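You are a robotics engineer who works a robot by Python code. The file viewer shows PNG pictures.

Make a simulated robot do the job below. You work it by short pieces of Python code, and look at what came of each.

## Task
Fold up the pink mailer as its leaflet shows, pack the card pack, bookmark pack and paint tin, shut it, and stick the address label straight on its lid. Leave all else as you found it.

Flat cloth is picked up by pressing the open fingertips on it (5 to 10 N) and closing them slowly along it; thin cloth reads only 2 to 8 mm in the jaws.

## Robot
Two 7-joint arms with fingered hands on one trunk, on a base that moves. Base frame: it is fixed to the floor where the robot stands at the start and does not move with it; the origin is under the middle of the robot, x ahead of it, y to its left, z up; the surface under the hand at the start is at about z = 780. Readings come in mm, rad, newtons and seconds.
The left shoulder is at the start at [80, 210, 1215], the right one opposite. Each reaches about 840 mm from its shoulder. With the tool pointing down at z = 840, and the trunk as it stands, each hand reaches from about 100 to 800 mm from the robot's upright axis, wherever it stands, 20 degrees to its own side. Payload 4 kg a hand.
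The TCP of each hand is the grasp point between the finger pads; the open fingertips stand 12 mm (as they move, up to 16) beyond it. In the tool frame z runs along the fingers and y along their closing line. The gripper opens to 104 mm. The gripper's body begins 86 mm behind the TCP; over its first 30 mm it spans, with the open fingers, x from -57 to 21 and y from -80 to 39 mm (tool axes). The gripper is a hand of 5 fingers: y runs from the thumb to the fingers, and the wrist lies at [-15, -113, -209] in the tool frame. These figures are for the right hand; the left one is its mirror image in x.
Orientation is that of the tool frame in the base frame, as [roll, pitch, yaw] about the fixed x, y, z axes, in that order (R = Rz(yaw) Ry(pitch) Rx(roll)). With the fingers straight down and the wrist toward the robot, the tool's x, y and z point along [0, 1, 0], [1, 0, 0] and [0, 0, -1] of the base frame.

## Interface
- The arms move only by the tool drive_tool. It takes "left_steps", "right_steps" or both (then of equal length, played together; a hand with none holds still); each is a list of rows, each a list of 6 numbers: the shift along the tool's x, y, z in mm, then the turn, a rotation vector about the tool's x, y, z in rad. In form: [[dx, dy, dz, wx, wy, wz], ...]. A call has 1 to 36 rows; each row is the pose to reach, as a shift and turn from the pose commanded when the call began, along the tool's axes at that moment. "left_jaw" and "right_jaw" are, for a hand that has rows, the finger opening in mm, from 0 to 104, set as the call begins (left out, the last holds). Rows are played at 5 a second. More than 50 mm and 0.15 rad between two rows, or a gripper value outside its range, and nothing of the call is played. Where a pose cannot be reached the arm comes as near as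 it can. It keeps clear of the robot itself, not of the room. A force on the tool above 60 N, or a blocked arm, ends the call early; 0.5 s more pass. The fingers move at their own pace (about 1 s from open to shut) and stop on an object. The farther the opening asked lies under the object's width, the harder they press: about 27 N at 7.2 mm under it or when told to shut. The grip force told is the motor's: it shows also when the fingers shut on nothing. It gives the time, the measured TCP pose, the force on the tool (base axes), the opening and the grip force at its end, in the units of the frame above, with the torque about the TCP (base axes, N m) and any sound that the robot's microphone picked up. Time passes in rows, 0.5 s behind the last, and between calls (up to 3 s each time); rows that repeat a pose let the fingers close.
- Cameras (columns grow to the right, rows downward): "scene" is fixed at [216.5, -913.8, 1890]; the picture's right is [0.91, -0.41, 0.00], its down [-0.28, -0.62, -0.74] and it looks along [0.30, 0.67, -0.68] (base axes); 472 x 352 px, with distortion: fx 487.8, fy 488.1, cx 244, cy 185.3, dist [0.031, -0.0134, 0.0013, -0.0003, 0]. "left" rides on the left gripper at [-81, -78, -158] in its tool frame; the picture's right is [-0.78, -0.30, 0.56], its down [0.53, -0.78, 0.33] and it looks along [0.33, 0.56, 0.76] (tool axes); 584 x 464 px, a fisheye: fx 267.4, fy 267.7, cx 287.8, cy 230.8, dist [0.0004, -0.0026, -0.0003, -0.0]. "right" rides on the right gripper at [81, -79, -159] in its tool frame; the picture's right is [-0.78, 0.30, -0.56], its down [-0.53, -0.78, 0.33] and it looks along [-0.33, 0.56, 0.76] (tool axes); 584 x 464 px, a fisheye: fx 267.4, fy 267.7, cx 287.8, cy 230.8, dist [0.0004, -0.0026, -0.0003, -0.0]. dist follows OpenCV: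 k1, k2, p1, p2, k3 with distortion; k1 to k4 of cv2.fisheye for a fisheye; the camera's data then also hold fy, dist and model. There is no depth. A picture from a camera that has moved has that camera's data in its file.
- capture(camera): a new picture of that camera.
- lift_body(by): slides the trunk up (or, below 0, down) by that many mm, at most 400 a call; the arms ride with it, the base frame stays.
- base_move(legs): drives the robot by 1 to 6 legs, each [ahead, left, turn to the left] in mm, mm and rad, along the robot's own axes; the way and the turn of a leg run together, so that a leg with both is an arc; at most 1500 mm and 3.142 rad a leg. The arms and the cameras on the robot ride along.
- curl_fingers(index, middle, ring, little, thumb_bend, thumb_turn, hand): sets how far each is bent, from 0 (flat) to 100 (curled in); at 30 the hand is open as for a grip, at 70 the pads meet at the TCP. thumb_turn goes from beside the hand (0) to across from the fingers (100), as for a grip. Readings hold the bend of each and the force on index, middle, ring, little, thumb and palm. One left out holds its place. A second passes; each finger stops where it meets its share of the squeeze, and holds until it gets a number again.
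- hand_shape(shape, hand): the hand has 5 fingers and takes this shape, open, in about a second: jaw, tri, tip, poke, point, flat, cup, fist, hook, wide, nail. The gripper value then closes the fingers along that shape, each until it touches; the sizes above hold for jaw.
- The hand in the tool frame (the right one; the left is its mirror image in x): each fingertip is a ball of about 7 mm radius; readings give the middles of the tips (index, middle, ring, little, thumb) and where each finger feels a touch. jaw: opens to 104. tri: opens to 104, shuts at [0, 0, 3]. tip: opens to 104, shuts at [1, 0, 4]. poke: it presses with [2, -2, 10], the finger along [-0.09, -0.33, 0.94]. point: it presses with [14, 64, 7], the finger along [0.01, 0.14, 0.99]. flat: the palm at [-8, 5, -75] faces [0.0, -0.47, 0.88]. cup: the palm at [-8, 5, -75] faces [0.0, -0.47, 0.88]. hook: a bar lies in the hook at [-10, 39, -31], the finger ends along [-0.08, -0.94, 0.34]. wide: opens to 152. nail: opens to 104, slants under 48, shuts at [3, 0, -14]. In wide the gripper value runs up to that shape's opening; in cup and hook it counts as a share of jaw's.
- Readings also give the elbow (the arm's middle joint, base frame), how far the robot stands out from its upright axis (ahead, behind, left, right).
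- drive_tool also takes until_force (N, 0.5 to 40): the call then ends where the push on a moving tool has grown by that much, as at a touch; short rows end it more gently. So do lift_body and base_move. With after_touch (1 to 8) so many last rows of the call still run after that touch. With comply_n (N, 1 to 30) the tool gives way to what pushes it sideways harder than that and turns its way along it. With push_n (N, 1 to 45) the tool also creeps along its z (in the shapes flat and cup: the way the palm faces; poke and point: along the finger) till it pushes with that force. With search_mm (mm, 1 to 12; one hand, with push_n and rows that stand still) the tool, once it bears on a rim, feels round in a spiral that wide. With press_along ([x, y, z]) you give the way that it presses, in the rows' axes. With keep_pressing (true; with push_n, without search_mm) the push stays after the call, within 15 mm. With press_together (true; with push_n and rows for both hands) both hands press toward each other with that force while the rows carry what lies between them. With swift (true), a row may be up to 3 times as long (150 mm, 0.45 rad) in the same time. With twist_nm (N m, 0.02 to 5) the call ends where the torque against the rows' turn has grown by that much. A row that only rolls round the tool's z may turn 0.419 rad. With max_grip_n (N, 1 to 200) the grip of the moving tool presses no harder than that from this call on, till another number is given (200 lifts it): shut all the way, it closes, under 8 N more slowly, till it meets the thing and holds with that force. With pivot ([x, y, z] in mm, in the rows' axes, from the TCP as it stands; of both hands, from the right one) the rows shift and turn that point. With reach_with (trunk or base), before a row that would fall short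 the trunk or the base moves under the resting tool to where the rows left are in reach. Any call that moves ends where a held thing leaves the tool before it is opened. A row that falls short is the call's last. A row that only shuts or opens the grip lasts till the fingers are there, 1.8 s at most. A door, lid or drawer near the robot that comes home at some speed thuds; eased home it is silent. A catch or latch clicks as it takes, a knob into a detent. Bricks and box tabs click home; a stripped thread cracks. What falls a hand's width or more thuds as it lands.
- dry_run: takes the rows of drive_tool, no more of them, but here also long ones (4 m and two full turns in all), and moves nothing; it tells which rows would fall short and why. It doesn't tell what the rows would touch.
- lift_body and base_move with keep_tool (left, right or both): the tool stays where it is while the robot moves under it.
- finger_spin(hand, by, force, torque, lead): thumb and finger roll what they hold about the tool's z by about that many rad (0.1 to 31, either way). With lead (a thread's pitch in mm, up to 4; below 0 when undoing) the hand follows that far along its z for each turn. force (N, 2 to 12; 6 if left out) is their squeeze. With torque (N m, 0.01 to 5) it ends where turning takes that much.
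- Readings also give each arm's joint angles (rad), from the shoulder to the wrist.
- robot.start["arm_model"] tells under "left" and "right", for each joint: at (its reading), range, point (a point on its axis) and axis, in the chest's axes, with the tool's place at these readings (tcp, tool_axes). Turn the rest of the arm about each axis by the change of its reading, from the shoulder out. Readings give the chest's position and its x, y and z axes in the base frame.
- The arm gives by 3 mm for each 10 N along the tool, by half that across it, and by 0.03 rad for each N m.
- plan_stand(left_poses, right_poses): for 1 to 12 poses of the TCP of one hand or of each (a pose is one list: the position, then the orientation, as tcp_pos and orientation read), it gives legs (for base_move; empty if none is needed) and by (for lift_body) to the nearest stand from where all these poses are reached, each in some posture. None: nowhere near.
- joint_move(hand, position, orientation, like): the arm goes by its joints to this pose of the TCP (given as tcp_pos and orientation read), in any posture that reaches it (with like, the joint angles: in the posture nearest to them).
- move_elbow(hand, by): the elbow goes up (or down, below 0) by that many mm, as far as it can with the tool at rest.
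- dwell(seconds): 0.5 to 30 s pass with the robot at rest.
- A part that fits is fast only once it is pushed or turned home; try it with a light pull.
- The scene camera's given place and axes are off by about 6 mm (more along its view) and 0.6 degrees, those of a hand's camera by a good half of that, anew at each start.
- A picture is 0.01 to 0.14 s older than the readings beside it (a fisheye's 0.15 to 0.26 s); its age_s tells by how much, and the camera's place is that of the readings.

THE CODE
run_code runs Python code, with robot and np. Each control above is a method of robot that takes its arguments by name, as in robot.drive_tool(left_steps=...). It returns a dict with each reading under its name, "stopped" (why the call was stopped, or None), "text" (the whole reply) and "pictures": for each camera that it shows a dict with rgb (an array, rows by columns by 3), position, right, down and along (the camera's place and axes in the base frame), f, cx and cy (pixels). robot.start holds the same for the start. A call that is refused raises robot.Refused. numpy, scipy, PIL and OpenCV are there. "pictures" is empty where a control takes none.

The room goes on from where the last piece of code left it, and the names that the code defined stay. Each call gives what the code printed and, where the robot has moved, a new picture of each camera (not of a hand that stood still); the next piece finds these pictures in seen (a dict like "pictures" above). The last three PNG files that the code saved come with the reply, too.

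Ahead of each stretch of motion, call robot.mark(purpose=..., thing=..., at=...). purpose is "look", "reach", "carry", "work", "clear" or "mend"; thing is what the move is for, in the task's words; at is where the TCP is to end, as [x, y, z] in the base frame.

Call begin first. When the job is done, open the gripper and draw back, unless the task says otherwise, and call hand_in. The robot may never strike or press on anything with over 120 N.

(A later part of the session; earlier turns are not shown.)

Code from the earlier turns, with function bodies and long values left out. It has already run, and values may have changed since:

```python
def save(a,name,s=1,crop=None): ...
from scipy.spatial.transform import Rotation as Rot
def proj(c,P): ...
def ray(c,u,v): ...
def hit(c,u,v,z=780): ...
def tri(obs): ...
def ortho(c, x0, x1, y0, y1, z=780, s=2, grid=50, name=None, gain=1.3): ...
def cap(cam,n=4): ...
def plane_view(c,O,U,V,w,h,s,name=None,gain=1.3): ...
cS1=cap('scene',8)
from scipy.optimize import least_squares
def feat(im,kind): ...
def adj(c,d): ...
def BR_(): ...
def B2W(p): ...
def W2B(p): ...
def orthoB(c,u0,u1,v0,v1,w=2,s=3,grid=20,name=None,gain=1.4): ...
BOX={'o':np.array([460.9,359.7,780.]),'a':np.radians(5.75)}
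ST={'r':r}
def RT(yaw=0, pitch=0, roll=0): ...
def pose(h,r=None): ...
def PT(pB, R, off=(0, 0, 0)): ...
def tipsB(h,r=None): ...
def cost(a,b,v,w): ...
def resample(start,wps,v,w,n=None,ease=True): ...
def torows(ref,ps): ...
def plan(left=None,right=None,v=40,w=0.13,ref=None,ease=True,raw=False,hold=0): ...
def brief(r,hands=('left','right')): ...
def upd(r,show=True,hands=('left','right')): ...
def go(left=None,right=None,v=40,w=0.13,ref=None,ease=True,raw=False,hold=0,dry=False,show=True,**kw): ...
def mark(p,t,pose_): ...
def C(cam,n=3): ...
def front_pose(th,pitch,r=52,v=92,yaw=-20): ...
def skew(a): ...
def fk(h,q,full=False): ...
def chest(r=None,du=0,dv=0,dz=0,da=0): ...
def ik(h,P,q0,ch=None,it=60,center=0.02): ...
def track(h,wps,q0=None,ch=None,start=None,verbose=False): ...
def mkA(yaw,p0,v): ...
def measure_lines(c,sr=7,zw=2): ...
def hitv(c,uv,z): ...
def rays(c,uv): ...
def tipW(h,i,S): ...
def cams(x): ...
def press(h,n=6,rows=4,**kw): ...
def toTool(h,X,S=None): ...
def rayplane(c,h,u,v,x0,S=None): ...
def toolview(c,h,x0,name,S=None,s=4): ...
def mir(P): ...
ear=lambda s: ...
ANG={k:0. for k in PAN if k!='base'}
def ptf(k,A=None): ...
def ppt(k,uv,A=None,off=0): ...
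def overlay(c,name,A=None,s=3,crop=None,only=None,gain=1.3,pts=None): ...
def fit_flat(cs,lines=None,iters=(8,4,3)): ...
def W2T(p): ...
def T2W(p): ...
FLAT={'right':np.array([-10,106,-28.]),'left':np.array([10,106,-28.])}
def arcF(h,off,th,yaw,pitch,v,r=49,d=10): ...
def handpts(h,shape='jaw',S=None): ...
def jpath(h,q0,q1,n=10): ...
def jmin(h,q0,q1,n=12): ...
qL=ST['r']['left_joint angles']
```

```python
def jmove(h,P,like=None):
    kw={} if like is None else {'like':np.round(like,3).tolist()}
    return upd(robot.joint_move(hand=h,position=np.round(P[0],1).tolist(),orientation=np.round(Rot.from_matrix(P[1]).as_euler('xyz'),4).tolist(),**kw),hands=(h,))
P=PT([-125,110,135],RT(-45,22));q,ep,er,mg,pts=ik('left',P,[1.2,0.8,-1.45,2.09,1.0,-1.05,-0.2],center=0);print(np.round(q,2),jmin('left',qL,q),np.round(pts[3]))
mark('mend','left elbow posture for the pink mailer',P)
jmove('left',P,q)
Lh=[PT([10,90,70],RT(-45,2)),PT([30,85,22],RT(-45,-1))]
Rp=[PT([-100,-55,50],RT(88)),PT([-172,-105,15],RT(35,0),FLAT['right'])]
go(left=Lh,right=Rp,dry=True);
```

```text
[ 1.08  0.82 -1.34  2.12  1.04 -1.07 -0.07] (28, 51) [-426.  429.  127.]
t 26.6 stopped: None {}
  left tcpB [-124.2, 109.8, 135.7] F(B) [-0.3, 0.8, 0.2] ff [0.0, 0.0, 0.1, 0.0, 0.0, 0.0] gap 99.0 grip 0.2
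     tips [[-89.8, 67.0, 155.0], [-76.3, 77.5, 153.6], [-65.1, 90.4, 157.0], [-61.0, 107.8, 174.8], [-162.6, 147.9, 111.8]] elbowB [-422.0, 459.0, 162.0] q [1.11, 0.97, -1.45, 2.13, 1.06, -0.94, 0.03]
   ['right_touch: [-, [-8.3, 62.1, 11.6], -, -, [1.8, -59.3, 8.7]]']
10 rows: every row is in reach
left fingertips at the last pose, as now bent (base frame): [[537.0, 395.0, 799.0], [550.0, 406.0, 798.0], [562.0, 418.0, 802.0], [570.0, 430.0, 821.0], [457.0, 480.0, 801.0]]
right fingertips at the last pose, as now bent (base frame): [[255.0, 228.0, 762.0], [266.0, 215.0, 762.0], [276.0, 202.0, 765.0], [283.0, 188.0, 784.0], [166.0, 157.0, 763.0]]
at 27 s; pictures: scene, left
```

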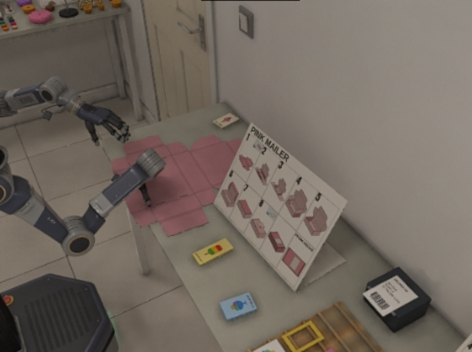

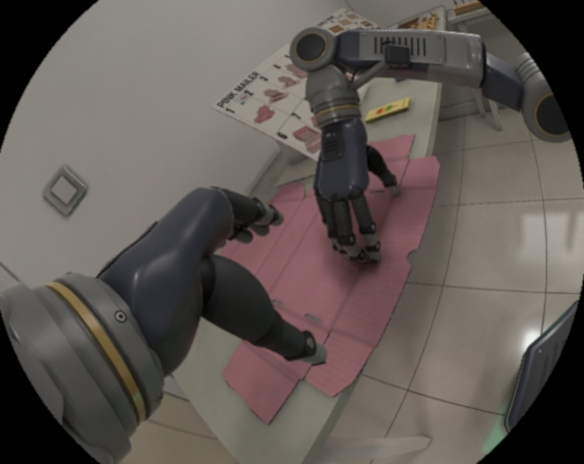

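```python
Rp=[PT([-100,-55,50],RT(88)),PT([-175,-105,45],RT(35,0),FLAT['right'])]
mark('reach','pink mailer front wall',Rp[-1])
go(left=Lh,right=Rp)
upd(robot.hand_shape(shape='flat',hand='right'),hands=('right',));print(ST['r']['right_fingertips'],ST['r']['right_bend'])
press('left',6,rows=6)
print(ST['r']['left_fingertips'])
cL4=C('left');cR4=C('right');S4=dict(ST['r'])
toolview(cL4,'right',10,'a.png')
```

```text
t 30.3 stopped: None {}
  left tcpB [29.7, 83.8, 21.4] F(B) [0.5, 0.2, -0.5] ff [0.0, 0.1, 0.0, 0.1, 0.0, 0.0] gap 99.0 grip 0.0
     tips [[66.3, 38.6, 18.1], [79.3, 49.6, 16.0], [91.5, 61.5, 19.6], [101.0, 73.5, 39.6], [-12.2, 125.6, 20.2]] elbowB [-263.0, 376.0, 211.0] q [0.42, 1.17, -1.37, 1.22, 1.2, -0.98, -0.15]
  right tcpB [-267.3, -159.1, 16.1] F(B) [1.4, 1.1, -0.4] ff [0.0, 0.1, 0.0, 0.0, 0.1, 0.0] gap 104.0 grip 0.0
     tips [[-222.9, -121.0, 12.9], [-212.1, -135.3, 11.8], [-202.6, -148.5, 15.6], [-195.7, -162.0, 34.5], [-315.8, -192.8, 13.4]] elbowB [-599.0, -161.0, 70.0] q [0.3, -0.43, 0.1, 2.47, 0.54, -1.6, -0.78]
   ["left joints allow a turn about the tool's z of: [1.222, -2.443]", "right joints allow a turn about the tool's z of: [0.175, -0.524]"]
t 31.2 stopped: None {}
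  right tcpB [-267.0, -158.8, 16.1] F(B) [-0.5, -1.0, 0.2] ff [0.0, 0.0, 0.0, 0.0, 0.0, 0.0] gap 0.0 grip 0.0
     tips [[-197.7, -95.8, 36.6], [-177.5, -110.5, 31.4], [-171.0, -130.3, 35.7], [-176.7, -160.9, 48.4], [-251.9, -88.8, 60.0]] elbowB [-601.0, -163.0, 68.0] q [0.3, -0.42, 0.1, 2.47, 0.54, -1.61, -0.78]
[[11.8, 92.8, -20.9], [-11.8, 101.0, -15.6], [-31.8, 94.9, -19.8], [-53.7, 72.7, -32.4], [48.5, 52.4, -44.2]] [2.0, 4.0, 3.0, 4.0, 32.0, 11.0]
t 32.6 stopped: None {}
  left tcpB [30.6, 84.6, 13.1] F(B) [-1.0, 0.9, 5.9] ff [0.0, 5.5, 0.1, 0.1, 0.0, 0.1] gap 98.5 grip 0.2
     tips [[67.3, 39.5, 10.7], [80.3, 50.5, 8.7], [92.4, 62.4, 12.3], [101.7, 74.5, 32.4], [-11.4, 126.2, 11.0]] elbowB [-268.0, 370.0, 207.0] q [0.42, 1.14, -1.37, 1.21, 1.19, -0.96, -0.16]
   ['left_touch: [-, [7.9, 60.9, 10.3], -, -, -]', "left joints allow a turn about the tool's z of: [1.222, -2.443]"]
[[-5.9, 57.9, 2.3], [11.1, 59.3, 4.4], [28.1, 59.4, 0.8], [43.3, 57.3, -19.2], [-0.3, -59.1, 2.2]]
at 33 s; pictures: scene, right, left, a.png
```

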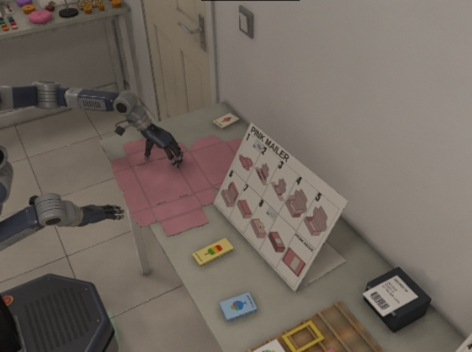

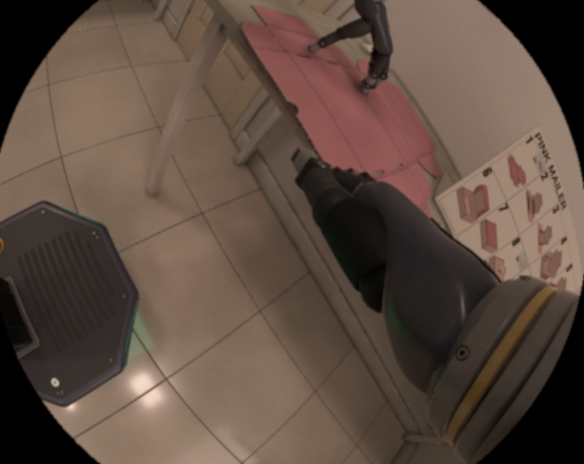

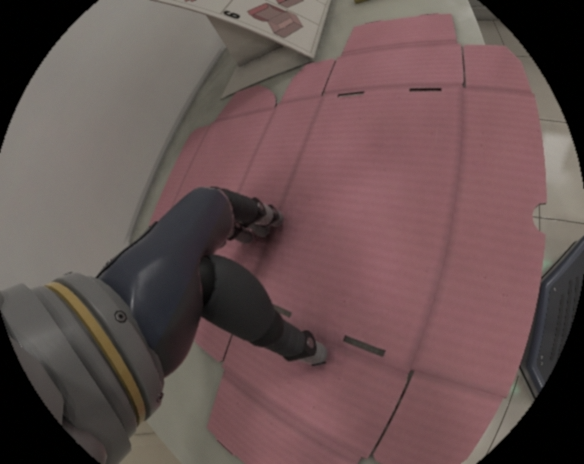

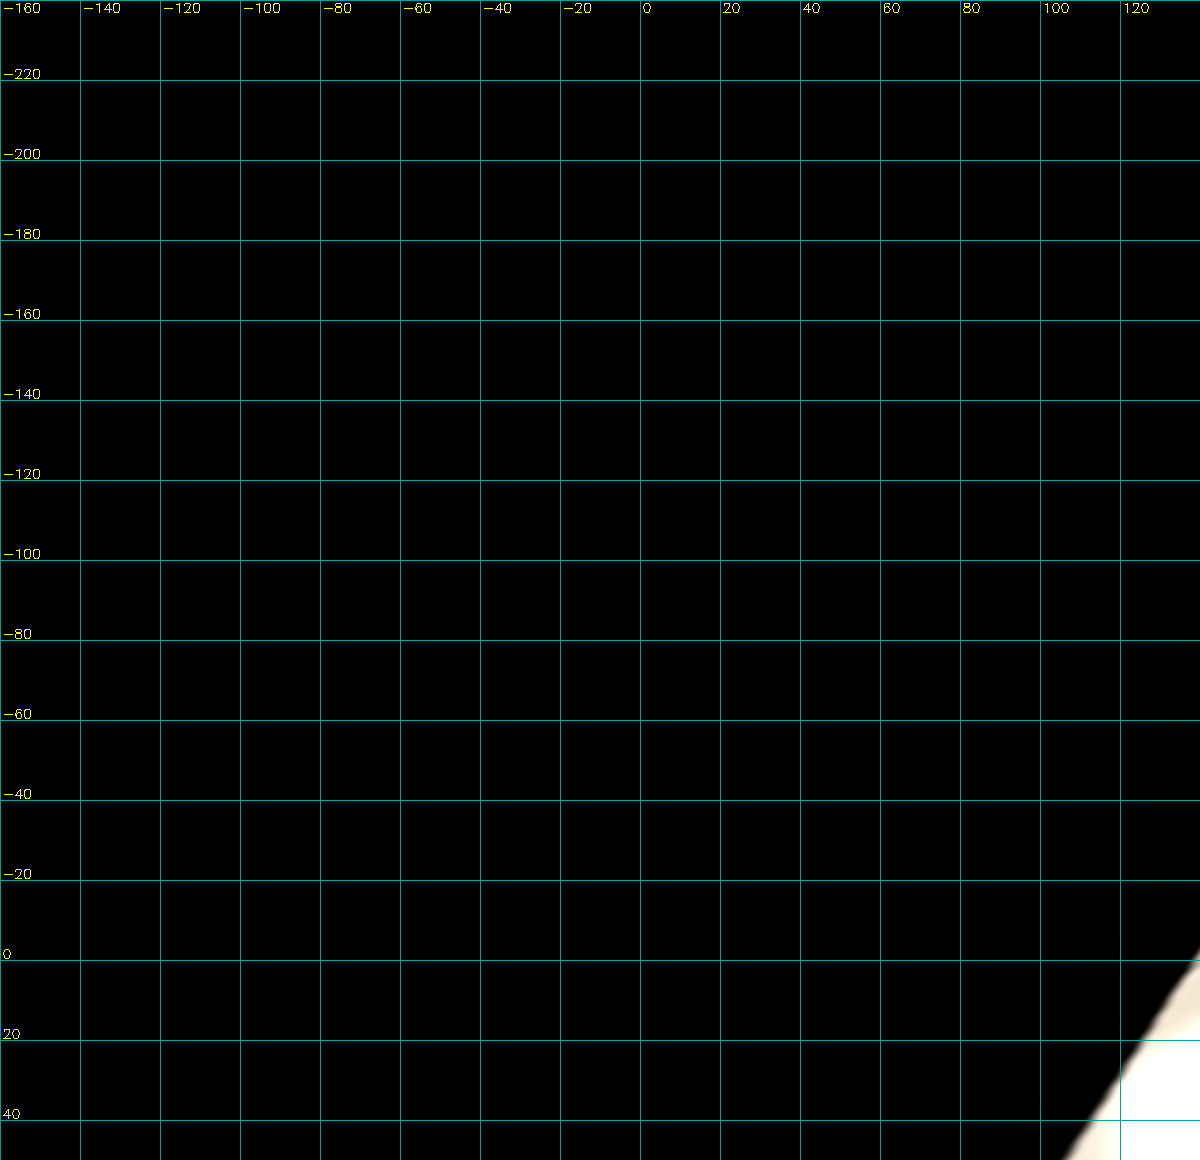

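```python
print(ST['r']['right_fingertips'],ST['r']['right_bend'])
fit_flat([cL4],iters=(4,3))
FLAT['right']=np.array(ST['r']['right_fingertips'][1]);FLAT['left']=FLAT['right']*[-1,1,1]
Rsw=[PT([-165,-65,-12],RT(18,8),FLAT['right']),PT([-148,-57,-25],RT(15,10),FLAT['right']),PT([-124,-55,-25],RT(15,10),FLAT['right'])]+[arcF('right',FLAT['right'],th,15,10,-55,r=48) for th in range(-5,106,10)]
go(right=Rsw,v=16,dry=True);print(track('right',Rsw,verbose=True)[:2])
```

```text
[[10.9, 93.1, -21.8], [-11.6, 106.2, -19.6], [-33.3, 98.2, -23.8], [-54.8, 73.1, -32.5], [40.7, 55.8, -46.4]] [1.0, 0.0, 0.0, 3.0, 70.0, 0.0]
box [473.2 354.7 780.5] 1.4 n [64] med 0.64
17 rows: every row is in reach
right fingertips at the last pose, as now bent (base frame): [[385.0, 316.0, 830.0], [403.0, 299.0, 832.0], [401.0, 275.0, 834.0], [383.0, 247.0, 838.0], [337.0, 333.0, 850.0]]
[-269. -133.   -7.] [ 0.27 -0.63 -0.07  2.44  0.37 -1.25 -0.67] 0.0 0.12 elb [-655. -162.  104.] wr [-372. -204.  196.]
[-267. -105.  -30.] [ 0.27 -0.77 -0.25  2.37  0.17 -0.93 -0.52] 0.0 0.2 elb [-685. -159.  134.] wr [-387. -169.  166.]
[-259.  -80.  -53.] [ 0.32 -0.82 -0.4   2.26 -0.04 -0.71 -0.35] 0.0 0.31 elb [-693. -149.  144.] wr [-393. -136.  136.]
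[-228.  -70.  -63.] [ 0.38 -0.71 -0.48  2.17 -0.11 -0.72 -0.26] 0.0 0.4 elb [-667. -143.  118.] wr [-367. -123.  124.]
[-224.  -70.  -30.] [ 0.38 -0.67 -0.54  2.26 -0.17 -0.86 -0.21] 0.0 0.3 elb [-659. -147.  110.] wr [-363. -123.  157.]
[-206.  -70.    2.] [ 0.42 -0.54 -0.63  2.32 -0.21 -1.04 -0.15] 0.0 0.25 elb [-627. -152.   85.] wr [-346. -123.  188.]
[-172.  -70.   13.] [ 0.5  -0.33 -0.72  2.27 -0.17 -1.19 -0.09] 0.0 0.3 elb [-573. -164.   56.] wr [-312. -123.  200.]
(np.float64(0.0), np.float64(0.12))
at 33 s; pictures: scene
```

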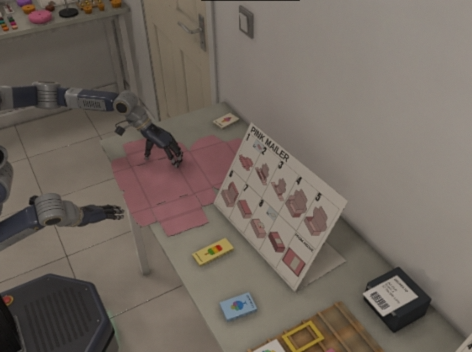

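```python
mark('work','pink mailer front wall',Rsw[-1])
r=go(right=Rsw,v=16,hold=1);brief(r,('left',))
cL5=C('left');cR5=C('right')
overlay(cL5,'a.png',{'F':105},s=2.5)
```

```text
t 36.6 stopped: None {}
  right tcpB [-173.7, -69.4, 12.4] F(B) [-3.5, -0.7, -3.2] ff [0.1, 4.4, 0.0, 0.0, 0.0, 0.0] gap 0.0 grip 0.0
     tips [[-91.0, -35.9, 49.9], [-73.9, -52.9, 51.1], [-75.7, -77.7, 51.7], [-94.8, -105.5, 60.8], [-139.0, -18.4, 68.3]] elbowB [-583.0, -157.0, 62.0] q [0.51, -0.37, -0.72, 2.28, -0.17, -1.16, -0.11]
   ['left_touch: [[-6.5, 59.3, 8.1], [6.7, 63.7, 11.0], -, -, [-1.2, -63.5, 7.1]]', 'right_touch: [-, [-10.8, 77.4, -58.2], -, -, -]', "right joints allow a turn about the tool's z of: [2.618, -4.538]"]
t 36.6 stopped: None {}
  left tcpB [32.1, 82.9, 25.9] F(B) [4.9, -2.3, 8.2] ff [1.7, 3.3, 0.0, 0.0, 4.9, 0.1] gap 104.1 grip 0.1
     tips [[71.3, 37.6, 23.2], [83.9, 48.0, 21.1], [94.2, 61.3, 24.8], [103.3, 73.3, 44.9], [-10.6, 124.5, 24.9]] elbowB [-262.0, 369.0, 214.0] q [0.42, 1.17, -1.36, 1.22, 1.19, -0.98, -0.13]
   ['left_touch: [[-6.5, 59.3, 8.1], [6.7, 63.7, 11.0], -, -, [-1.2, -63.5, 7.1]]', 'right_touch: [-, [-10.8, 77.4, -58.2], -, -, -]', "right joints allow a turn about the tool's z of: [2.618, -4.538]"]
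at 37 s; pictures: scene, right, left, a.png
```

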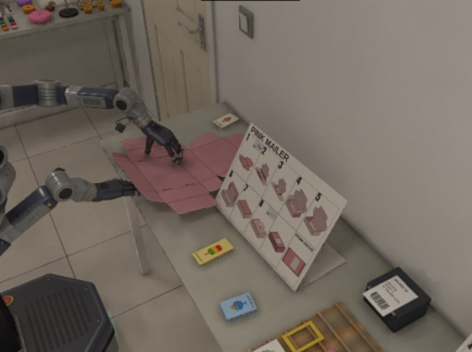

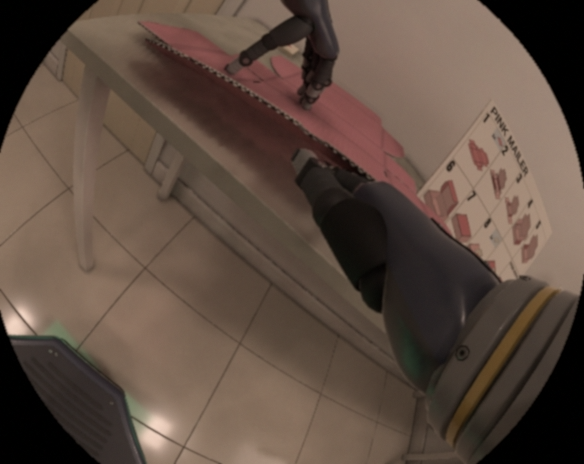

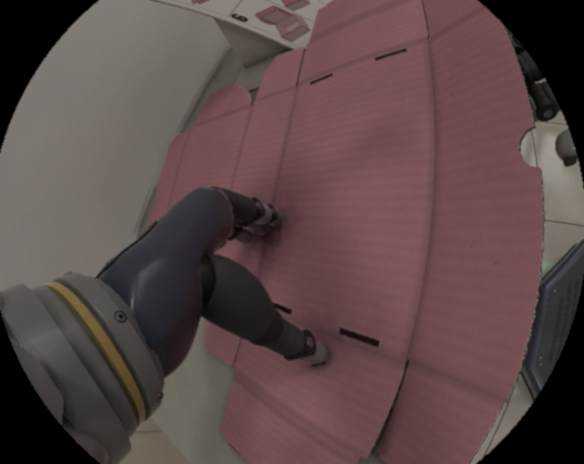

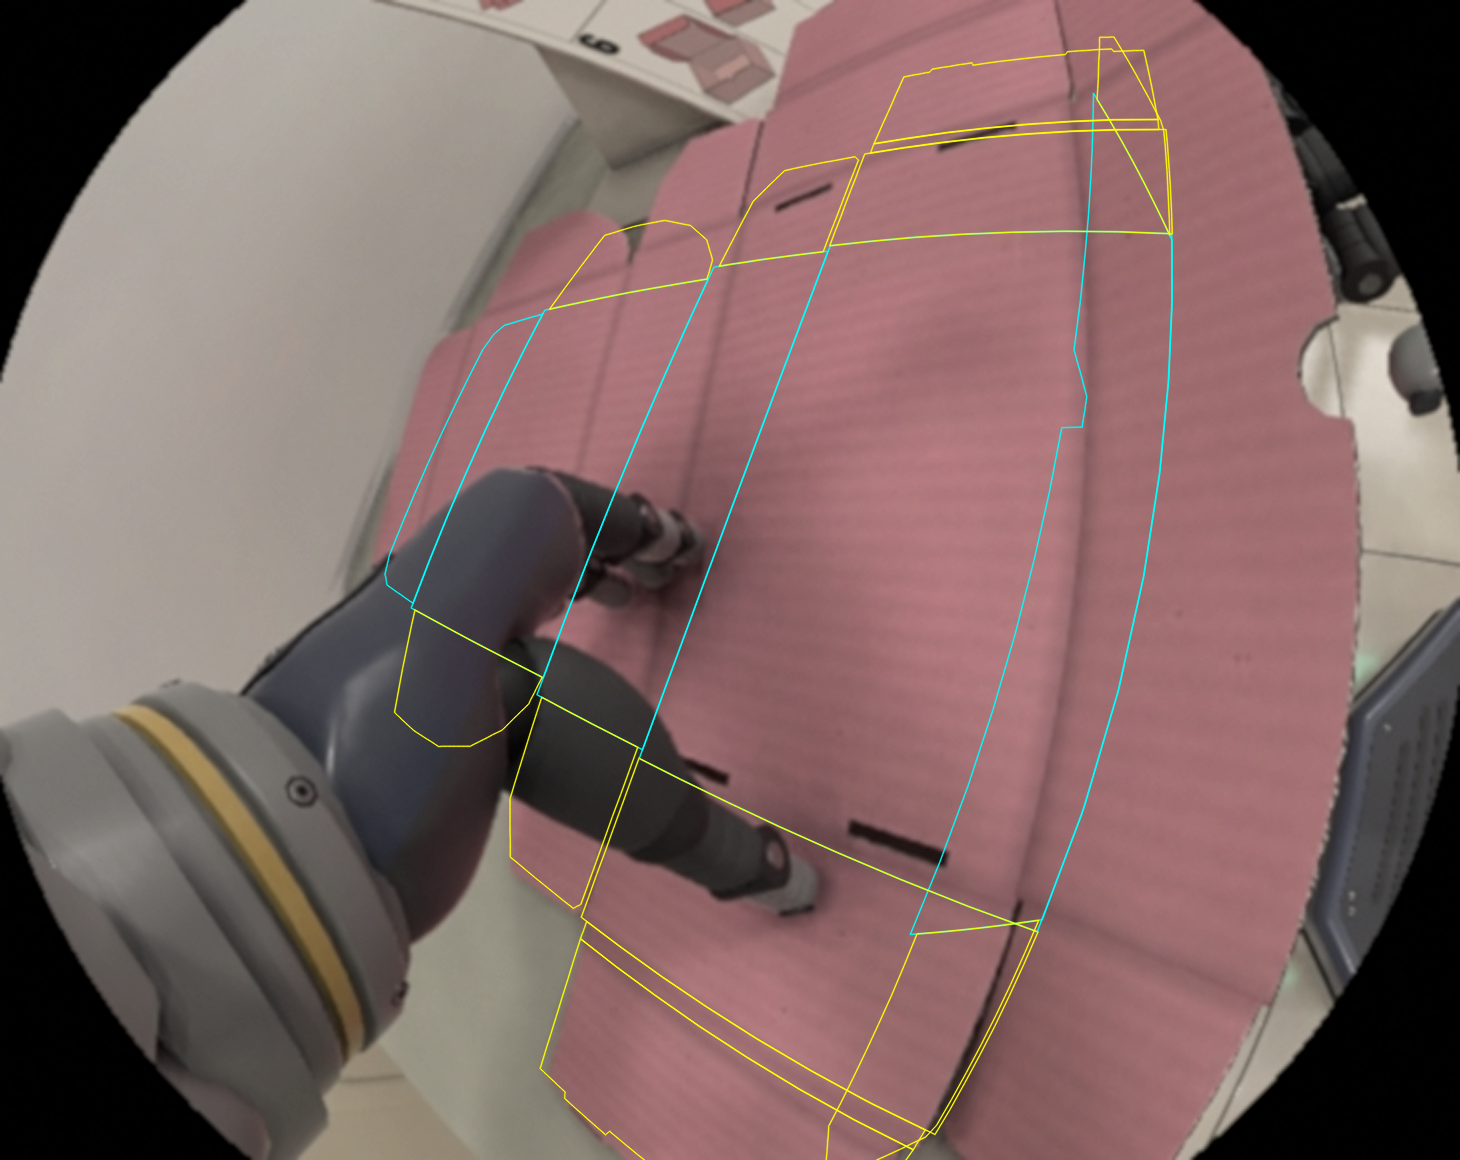

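```python
cS5=cap('scene',4)
d=np.abs(cS5['rgb'].astype(float)-cS1['rgb']).sum(2)
save(np.hstack([cS5['rgb'][90:310,90:370],np.repeat(np.clip(d[90:310,90:370]*2,0,255).astype(np.uint8)[...,None],3,2)]),'a.png',3)
save(np.clip(cR5['rgb']*1.5,0,255).astype(np.uint8),'b.png',4,(110,0,500,260))
save(np.clip(cL5['rgb']*1.3,0,255).astype(np.uint8),'c.png',3)
```

```text
at 37 s; pictures: a.png, b.png, c.png
```

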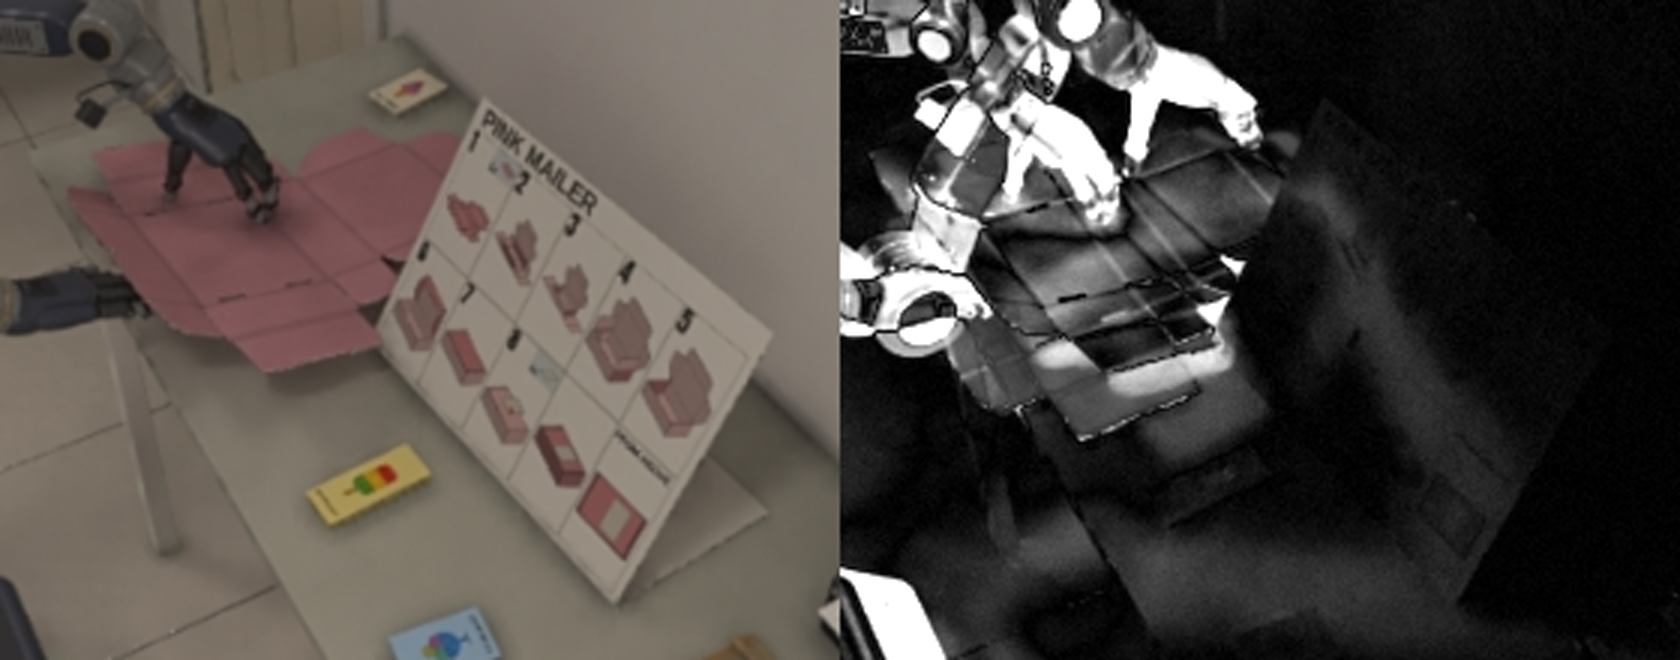

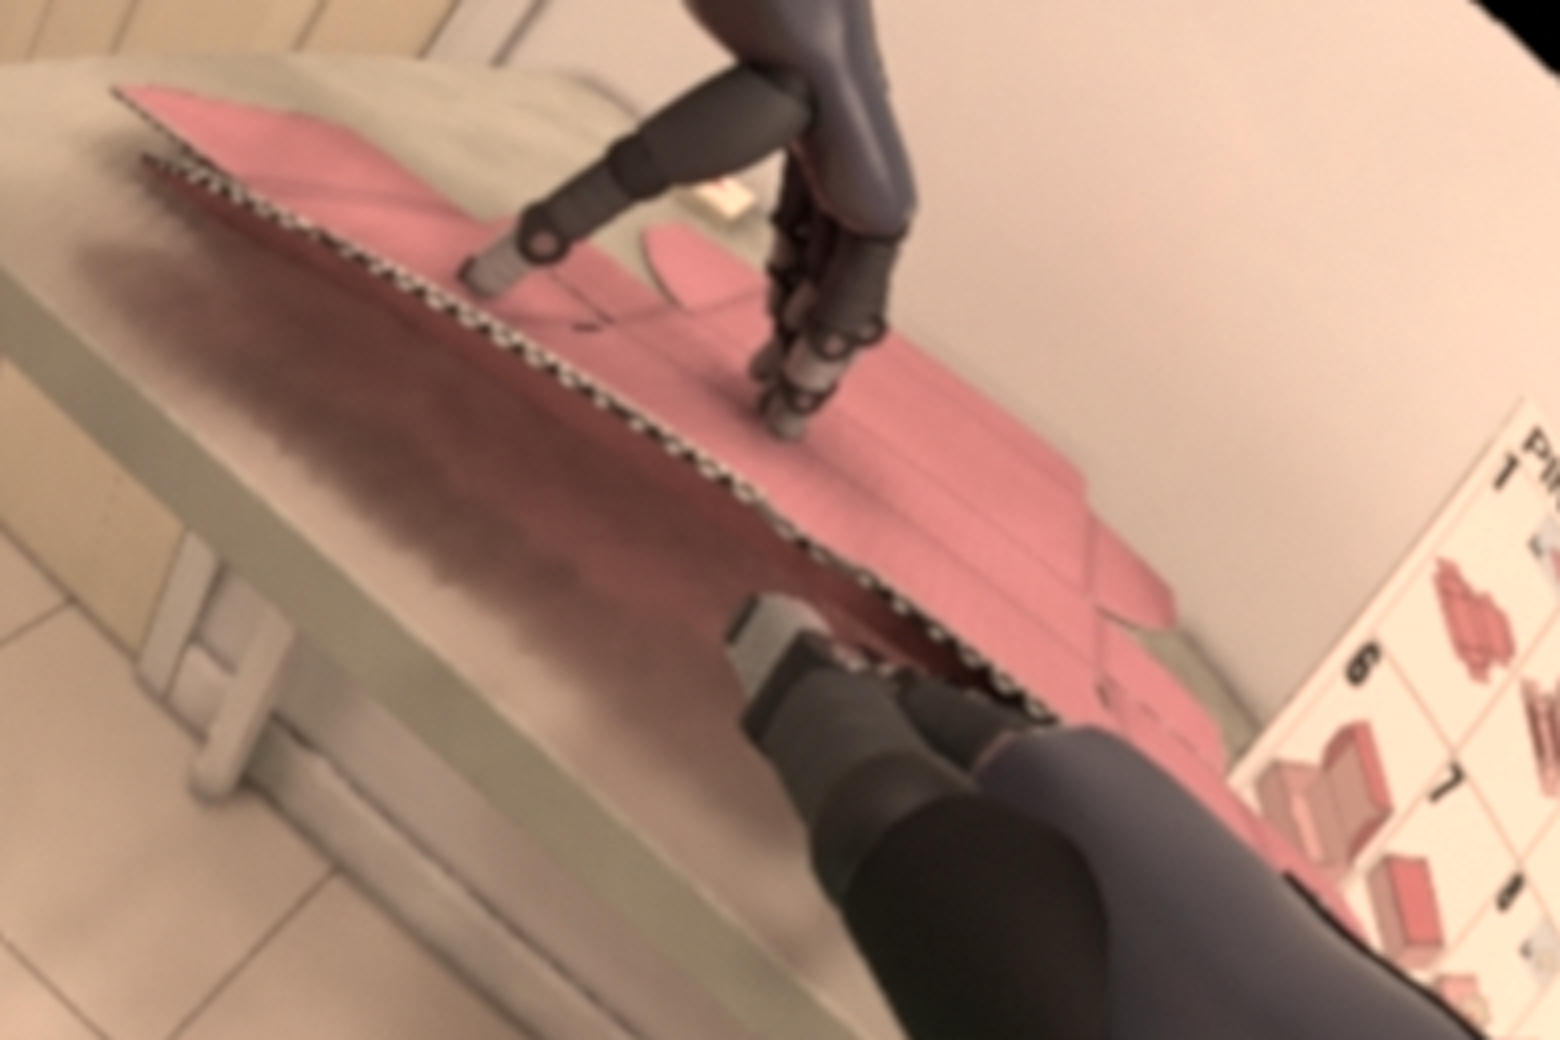

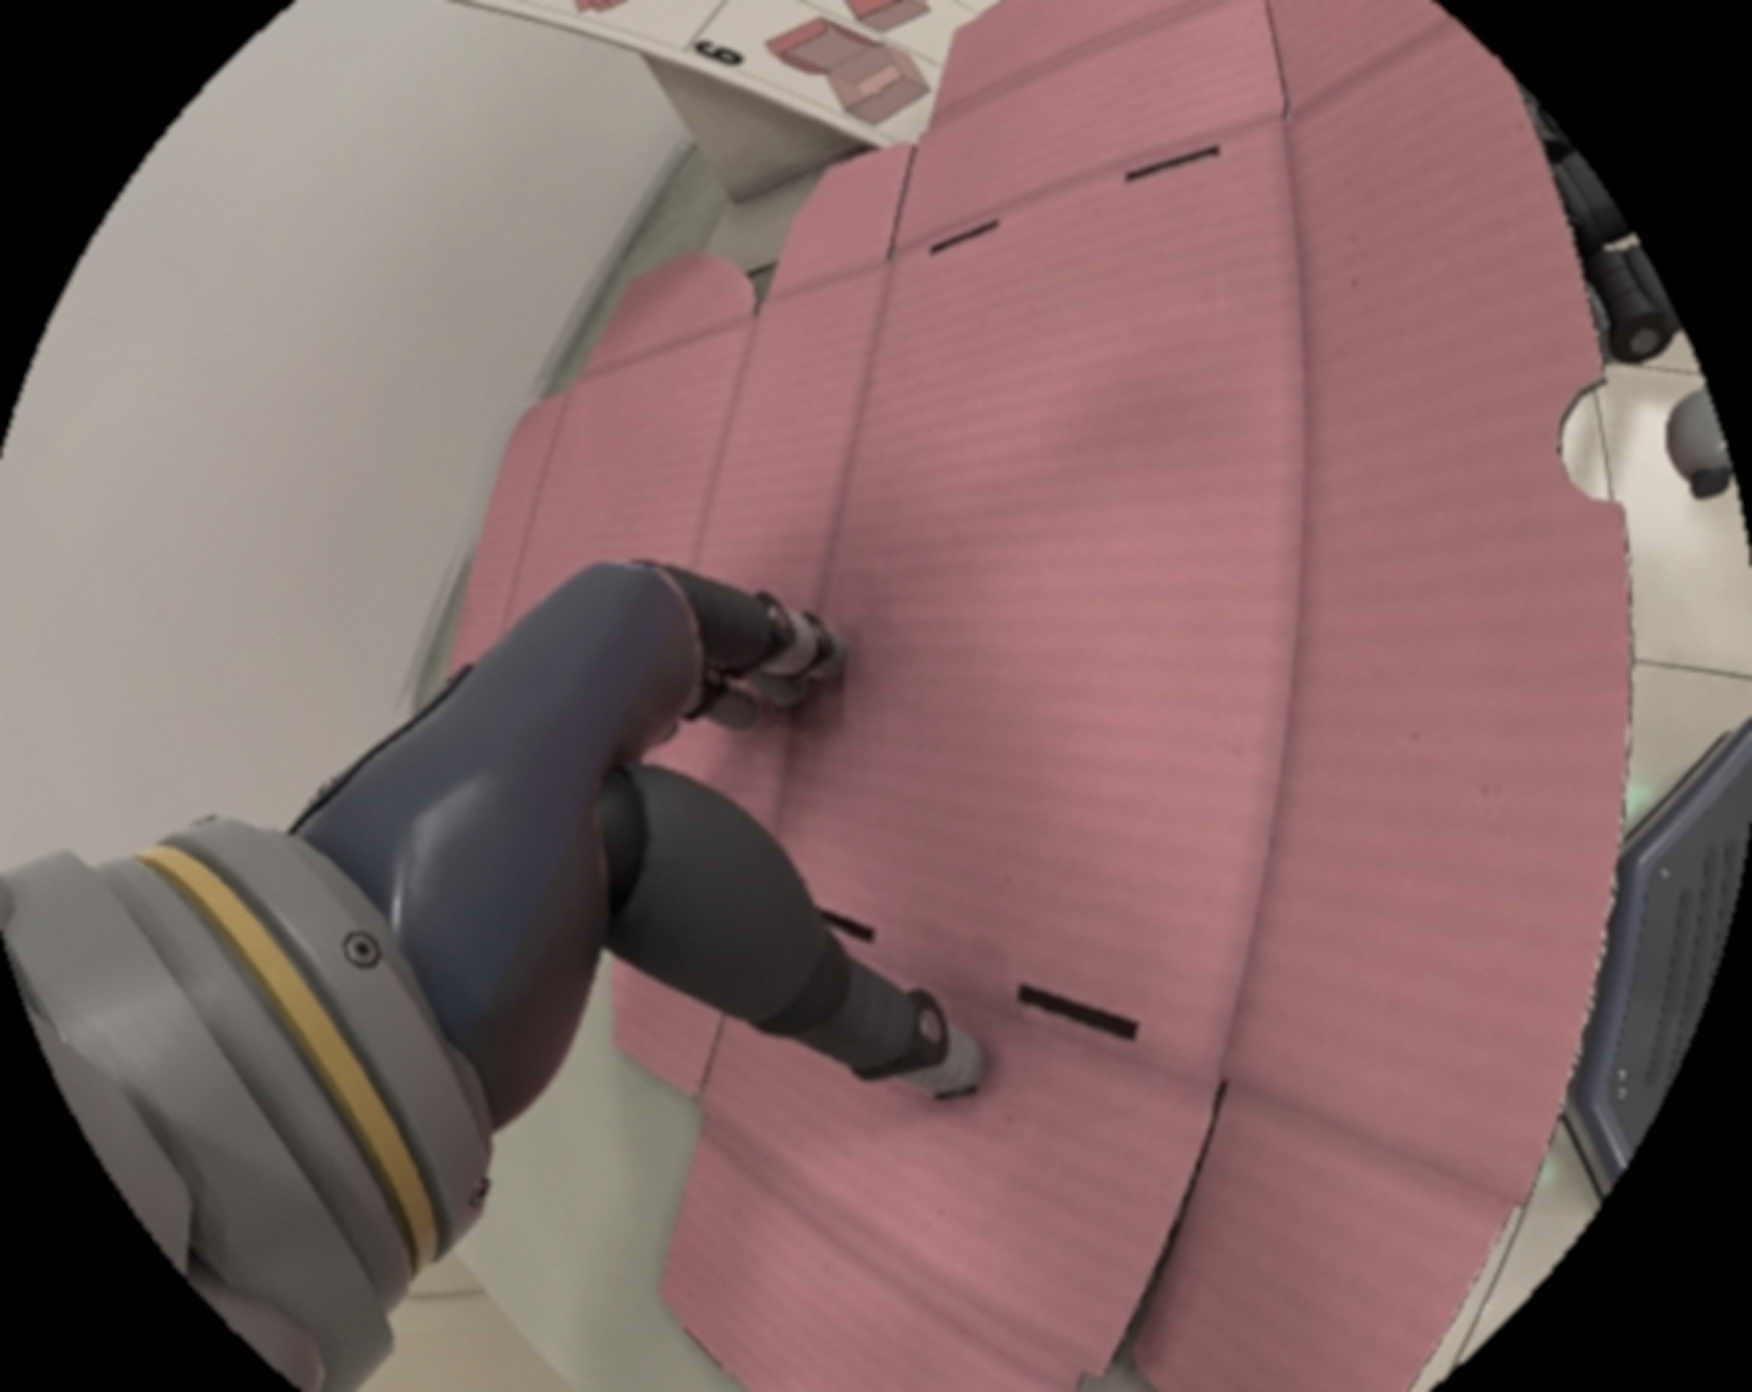

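```python
def fitpicks(picks,free,A0=None,full=False,apply=False,prior=30):
    # picks: (cam, panel, (u,v), (px,py), scale, (x0,y0))
    A0={**ANG,**(A0 or {})};nf=6 if full else 3
    def unpack(x):
        A=dict(A0);A.update({k:A0[k]+x[nf+i] for i,k in enumerate(free)})
        rv=np.radians([x[4],x[5],x[2]]) if full else np.radians([0,0,x[2]]);t=np.array([x[0],x[1],x[3] if full else 0])
        return A,Rot.from_rotvec(rv).as_matrix(),t
    def res(x):
        A,R,t=unpack(x);e=[]
        for c,k,uv,px,s,o in picks: e.append(proj(c,B2W(R@ppt(k,uv,A)+t))-((np.array(px)+.5)/s-.5+o))
        return np.r_[np.ravel(e),x[nf:]/prior,x[:nf]/50]
    s=least_squares(res,np.zeros(nf+len(free)),loss='soft_l1');A,R,t=unpack(s.x)
    print('pose',np.round(s.x[:nf],1),{k:round(A[k],1) for k in free},'res',np.round(s.fun[:2*len(picks)].reshape(-1,2),1).tolist())
    if apply and not full:
        BOX['o']=B2W(t);BOX['a']+=np.radians(s.x[2]);ANG.update(A)
    return A,R,t
z=(0,0)
pk=[(cL5,'base',(-74.4,116),(1225,1080),3,z),(cL5,'base',(-74.4,-116),(1289,118),3,z),(cL5,'base',(74.4,-116),(890,258),3,z),
(cL5,'base',(-54.5,109.7),(1136,1031),3,z),(cL5,'base',(-23.5,109.7),(1020,993),3,z),(cL5,'base',(-54.5,-109.7),(1219,150),3,z),(cL5,'base',(23.5,-109.7),(998,224),3,z),(cL5,'base',(23.5,109.7),(874,935),3,z),
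(cL5,'F',(-141.4,112.5),(1522,1207),3,z),(cL5,'F',(-141.4,10),(1620,505),3,z),(cL5,'F',(-141.4,-10),(1604,380),3,z),
(cL5,'B',(142.7,-108),(757,315),3,z),(cL5,'L',(287.7,-104.5),(583,383),3,z),(cL5,'sL',(74.6,183.5),(700,1100),3,z),(cL5,'iL',(68,257),(660,1290),3,z),(cL5,'sR',(74.6,-183.5),(915,143),3,z),
(cR5,'iL',(-68,257),(112,90),4,(110,0)),(cR5,'L',(287.7,-104.5),(1088,505),4,(110,0)),(cR5,'B',(142.7,-108),(1098,605),4,(110,0)),(cR5,'base',(74.4,116),(610,320),4,(110,0))]
A,R,t=fitpicks(pk,['F','B','L','sL','sR'],full=True)
for k,uv in(('base',(-74,116)),('base',(-74,-116)),('base',(74,116)),('base',(74,-116)),('B',(142,112)),('T',(350,80)),('T',(350,-80)),('iL',(68,257)),('iL',(-68,257)),('iR',(68,-257)),('F',(-141.4,-55))): print(k,uv,np.round(R@ppt(k,uv,A)+t))
```

```text
pose [14.9 -1.8  4.4 28.6 -9.1  9. ] {'F': np.float64(21.5), 'B': np.float64(7.8), 'L': np.float64(0.8), 'sL': np.float64(8.3), 'sR': np.float64(0.4)} res [[-3.0, 2.9], [-1.5, 0.1], [0.6, -1.9], [0.5, 0.3], [-0.5, -0.5], [0.6, -0.2], [0.5, -1.0], [0.4, 0.8], [-0.3, -2.4], [-0.3, -1.9], [-0.3, 1.4], [0.5, -1.4], [-2.3, 0.6], [0.2, 1.5], [-0.2, 0.7], [1.3, -4.3], [0.0, 0.2], [-0.2, 1.7], [-1.8, -0.8], [-1.2, 0.0]]
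base (-74, 116) [-68. 108.  25.]
base (-74, -116) [ -47. -120.   60.]
base (74, 116) [ 78. 118.   1.]
base (74, -116) [  98. -111.   36.]
B (142, 112) [146. 119.  -0.]
T (350, 80) [356. 106.   2.]
T (350, -80) [370. -51.  26.]
iL (68, 257) [ 63. 258.   1.]
iL (-68, 257) [-71. 249.  23.]
iR (68, -257) [ 105. -250.   60.]
F (-141.4, -55) [-111.  -60.   85.]
at 37 s; pictures: none, as the robot has not moved
```

```python
P=PT([-100,-55,13],RT(15,10),FLAT['right'])
mark('mend','pink mailer (set the blank back down)',P)
r=go(right=[P],v=14);brief(r,('left',))
Lh=[PT([28,80,50],RT(-47,0)),PT([-2,-28,48],RT(-86,-1))]
go(left=Lh,dry=True)
mark('mend','pink mailer (hold the base near the front crease)',Lh[-1])
go(left=Lh,v=35)
cL6=C('left');cR6=C('right')
save(np.clip(cL6['rgb']*1.3,0,255).astype(np.uint8),'a.png',3);save(np.clip(cR6['rgb']*1.3,0,255).astype(np.uint8),'b.png',3)
```

```text
t 38.1 stopped: None {}
  right tcpB [-198.8, -69.6, -23.3] F(B) [0.2, 0.1, -0.2] ff [0.0, 0.8, 0.0, 0.0, 0.1, 0.0] gap 0.0 grip 0.1
     tips [[-115.4, -35.6, 14.5], [-97.3, -53.6, 15.6], [-100.8, -77.7, 17.6], [-119.7, -105.0, 25.3], [-164.0, -17.8, 31.7]] elbowB [-632.0, -144.0, 92.0] q [0.44, -0.56, -0.59, 2.24, -0.17, -0.94, -0.2]
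   ['left_touch: [-, [6.8, 60.7, 11.8], -, -, [-3.3, -59.7, 9.4]]', 'right_touch: [-, [-10.5, 82.3, -53.4], -, -, -]', "right joints allow a turn about the tool's z of: [0.0, -1.745]"]
t 38.1 stopped: None {}
  left tcpB [28.3, 83.4, 19.4] F(B) [0.2, -0.5, 1.4] ff [0.0, 0.4, 0.0, 0.1, 1.1, 0.0] gap 93.8 grip 0.0
     tips [[64.8, 38.6, 15.8], [77.3, 48.8, 14.7], [90.1, 61.0, 17.9], [99.6, 73.0, 37.9], [-10.9, 122.6, 18.1]] elbowB [-264.0, 369.0, 211.0] q [0.42, 1.16, -1.36, 1.22, 1.2, -0.99, -0.15]
   ['left_touch: [-, [6.8, 60.7, 11.8], -, -, [-3.3, -59.7, 9.4]]', 'right_touch: [-, [-10.5, 82.3, -53.4], -, -, -]', "right joints allow a turn about the tool's z of: [0.0, -1.745]"]
8 rows: every row is in reach
left fingertips at the last pose, as now bent (base frame): [[471.0, 269.0, 823.0], [489.0, 269.0, 823.0], [506.0, 270.0, 826.0], [520.0, 274.0, 845.0], [467.0, 381.0, 826.0]]
t 41.3 stopped: None {}
  left tcpB [-3.4, -28.3, 46.4] F(B) [-0.7, 0.3, 0.1] ff [0.0, 0.1, 0.0, 0.0, 0.0, 0.0] gap 99.3 grip 0.1
     tips [[-5.8, -87.5, 41.9], [12.5, -86.3, 40.6], [29.1, -85.4, 44.7], [44.1, -82.4, 64.7], [-7.8, 30.8, 45.1]] elbowB [-219.0, 283.0, 232.0] q [0.07, 1.24, -1.21, 0.9, 1.57, -1.21, -0.9]
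   ["left joints allow a turn about the tool's z of: [0.524, -2.967]"]
at 41 s; pictures: scene, right, left, a.png, b.png
```

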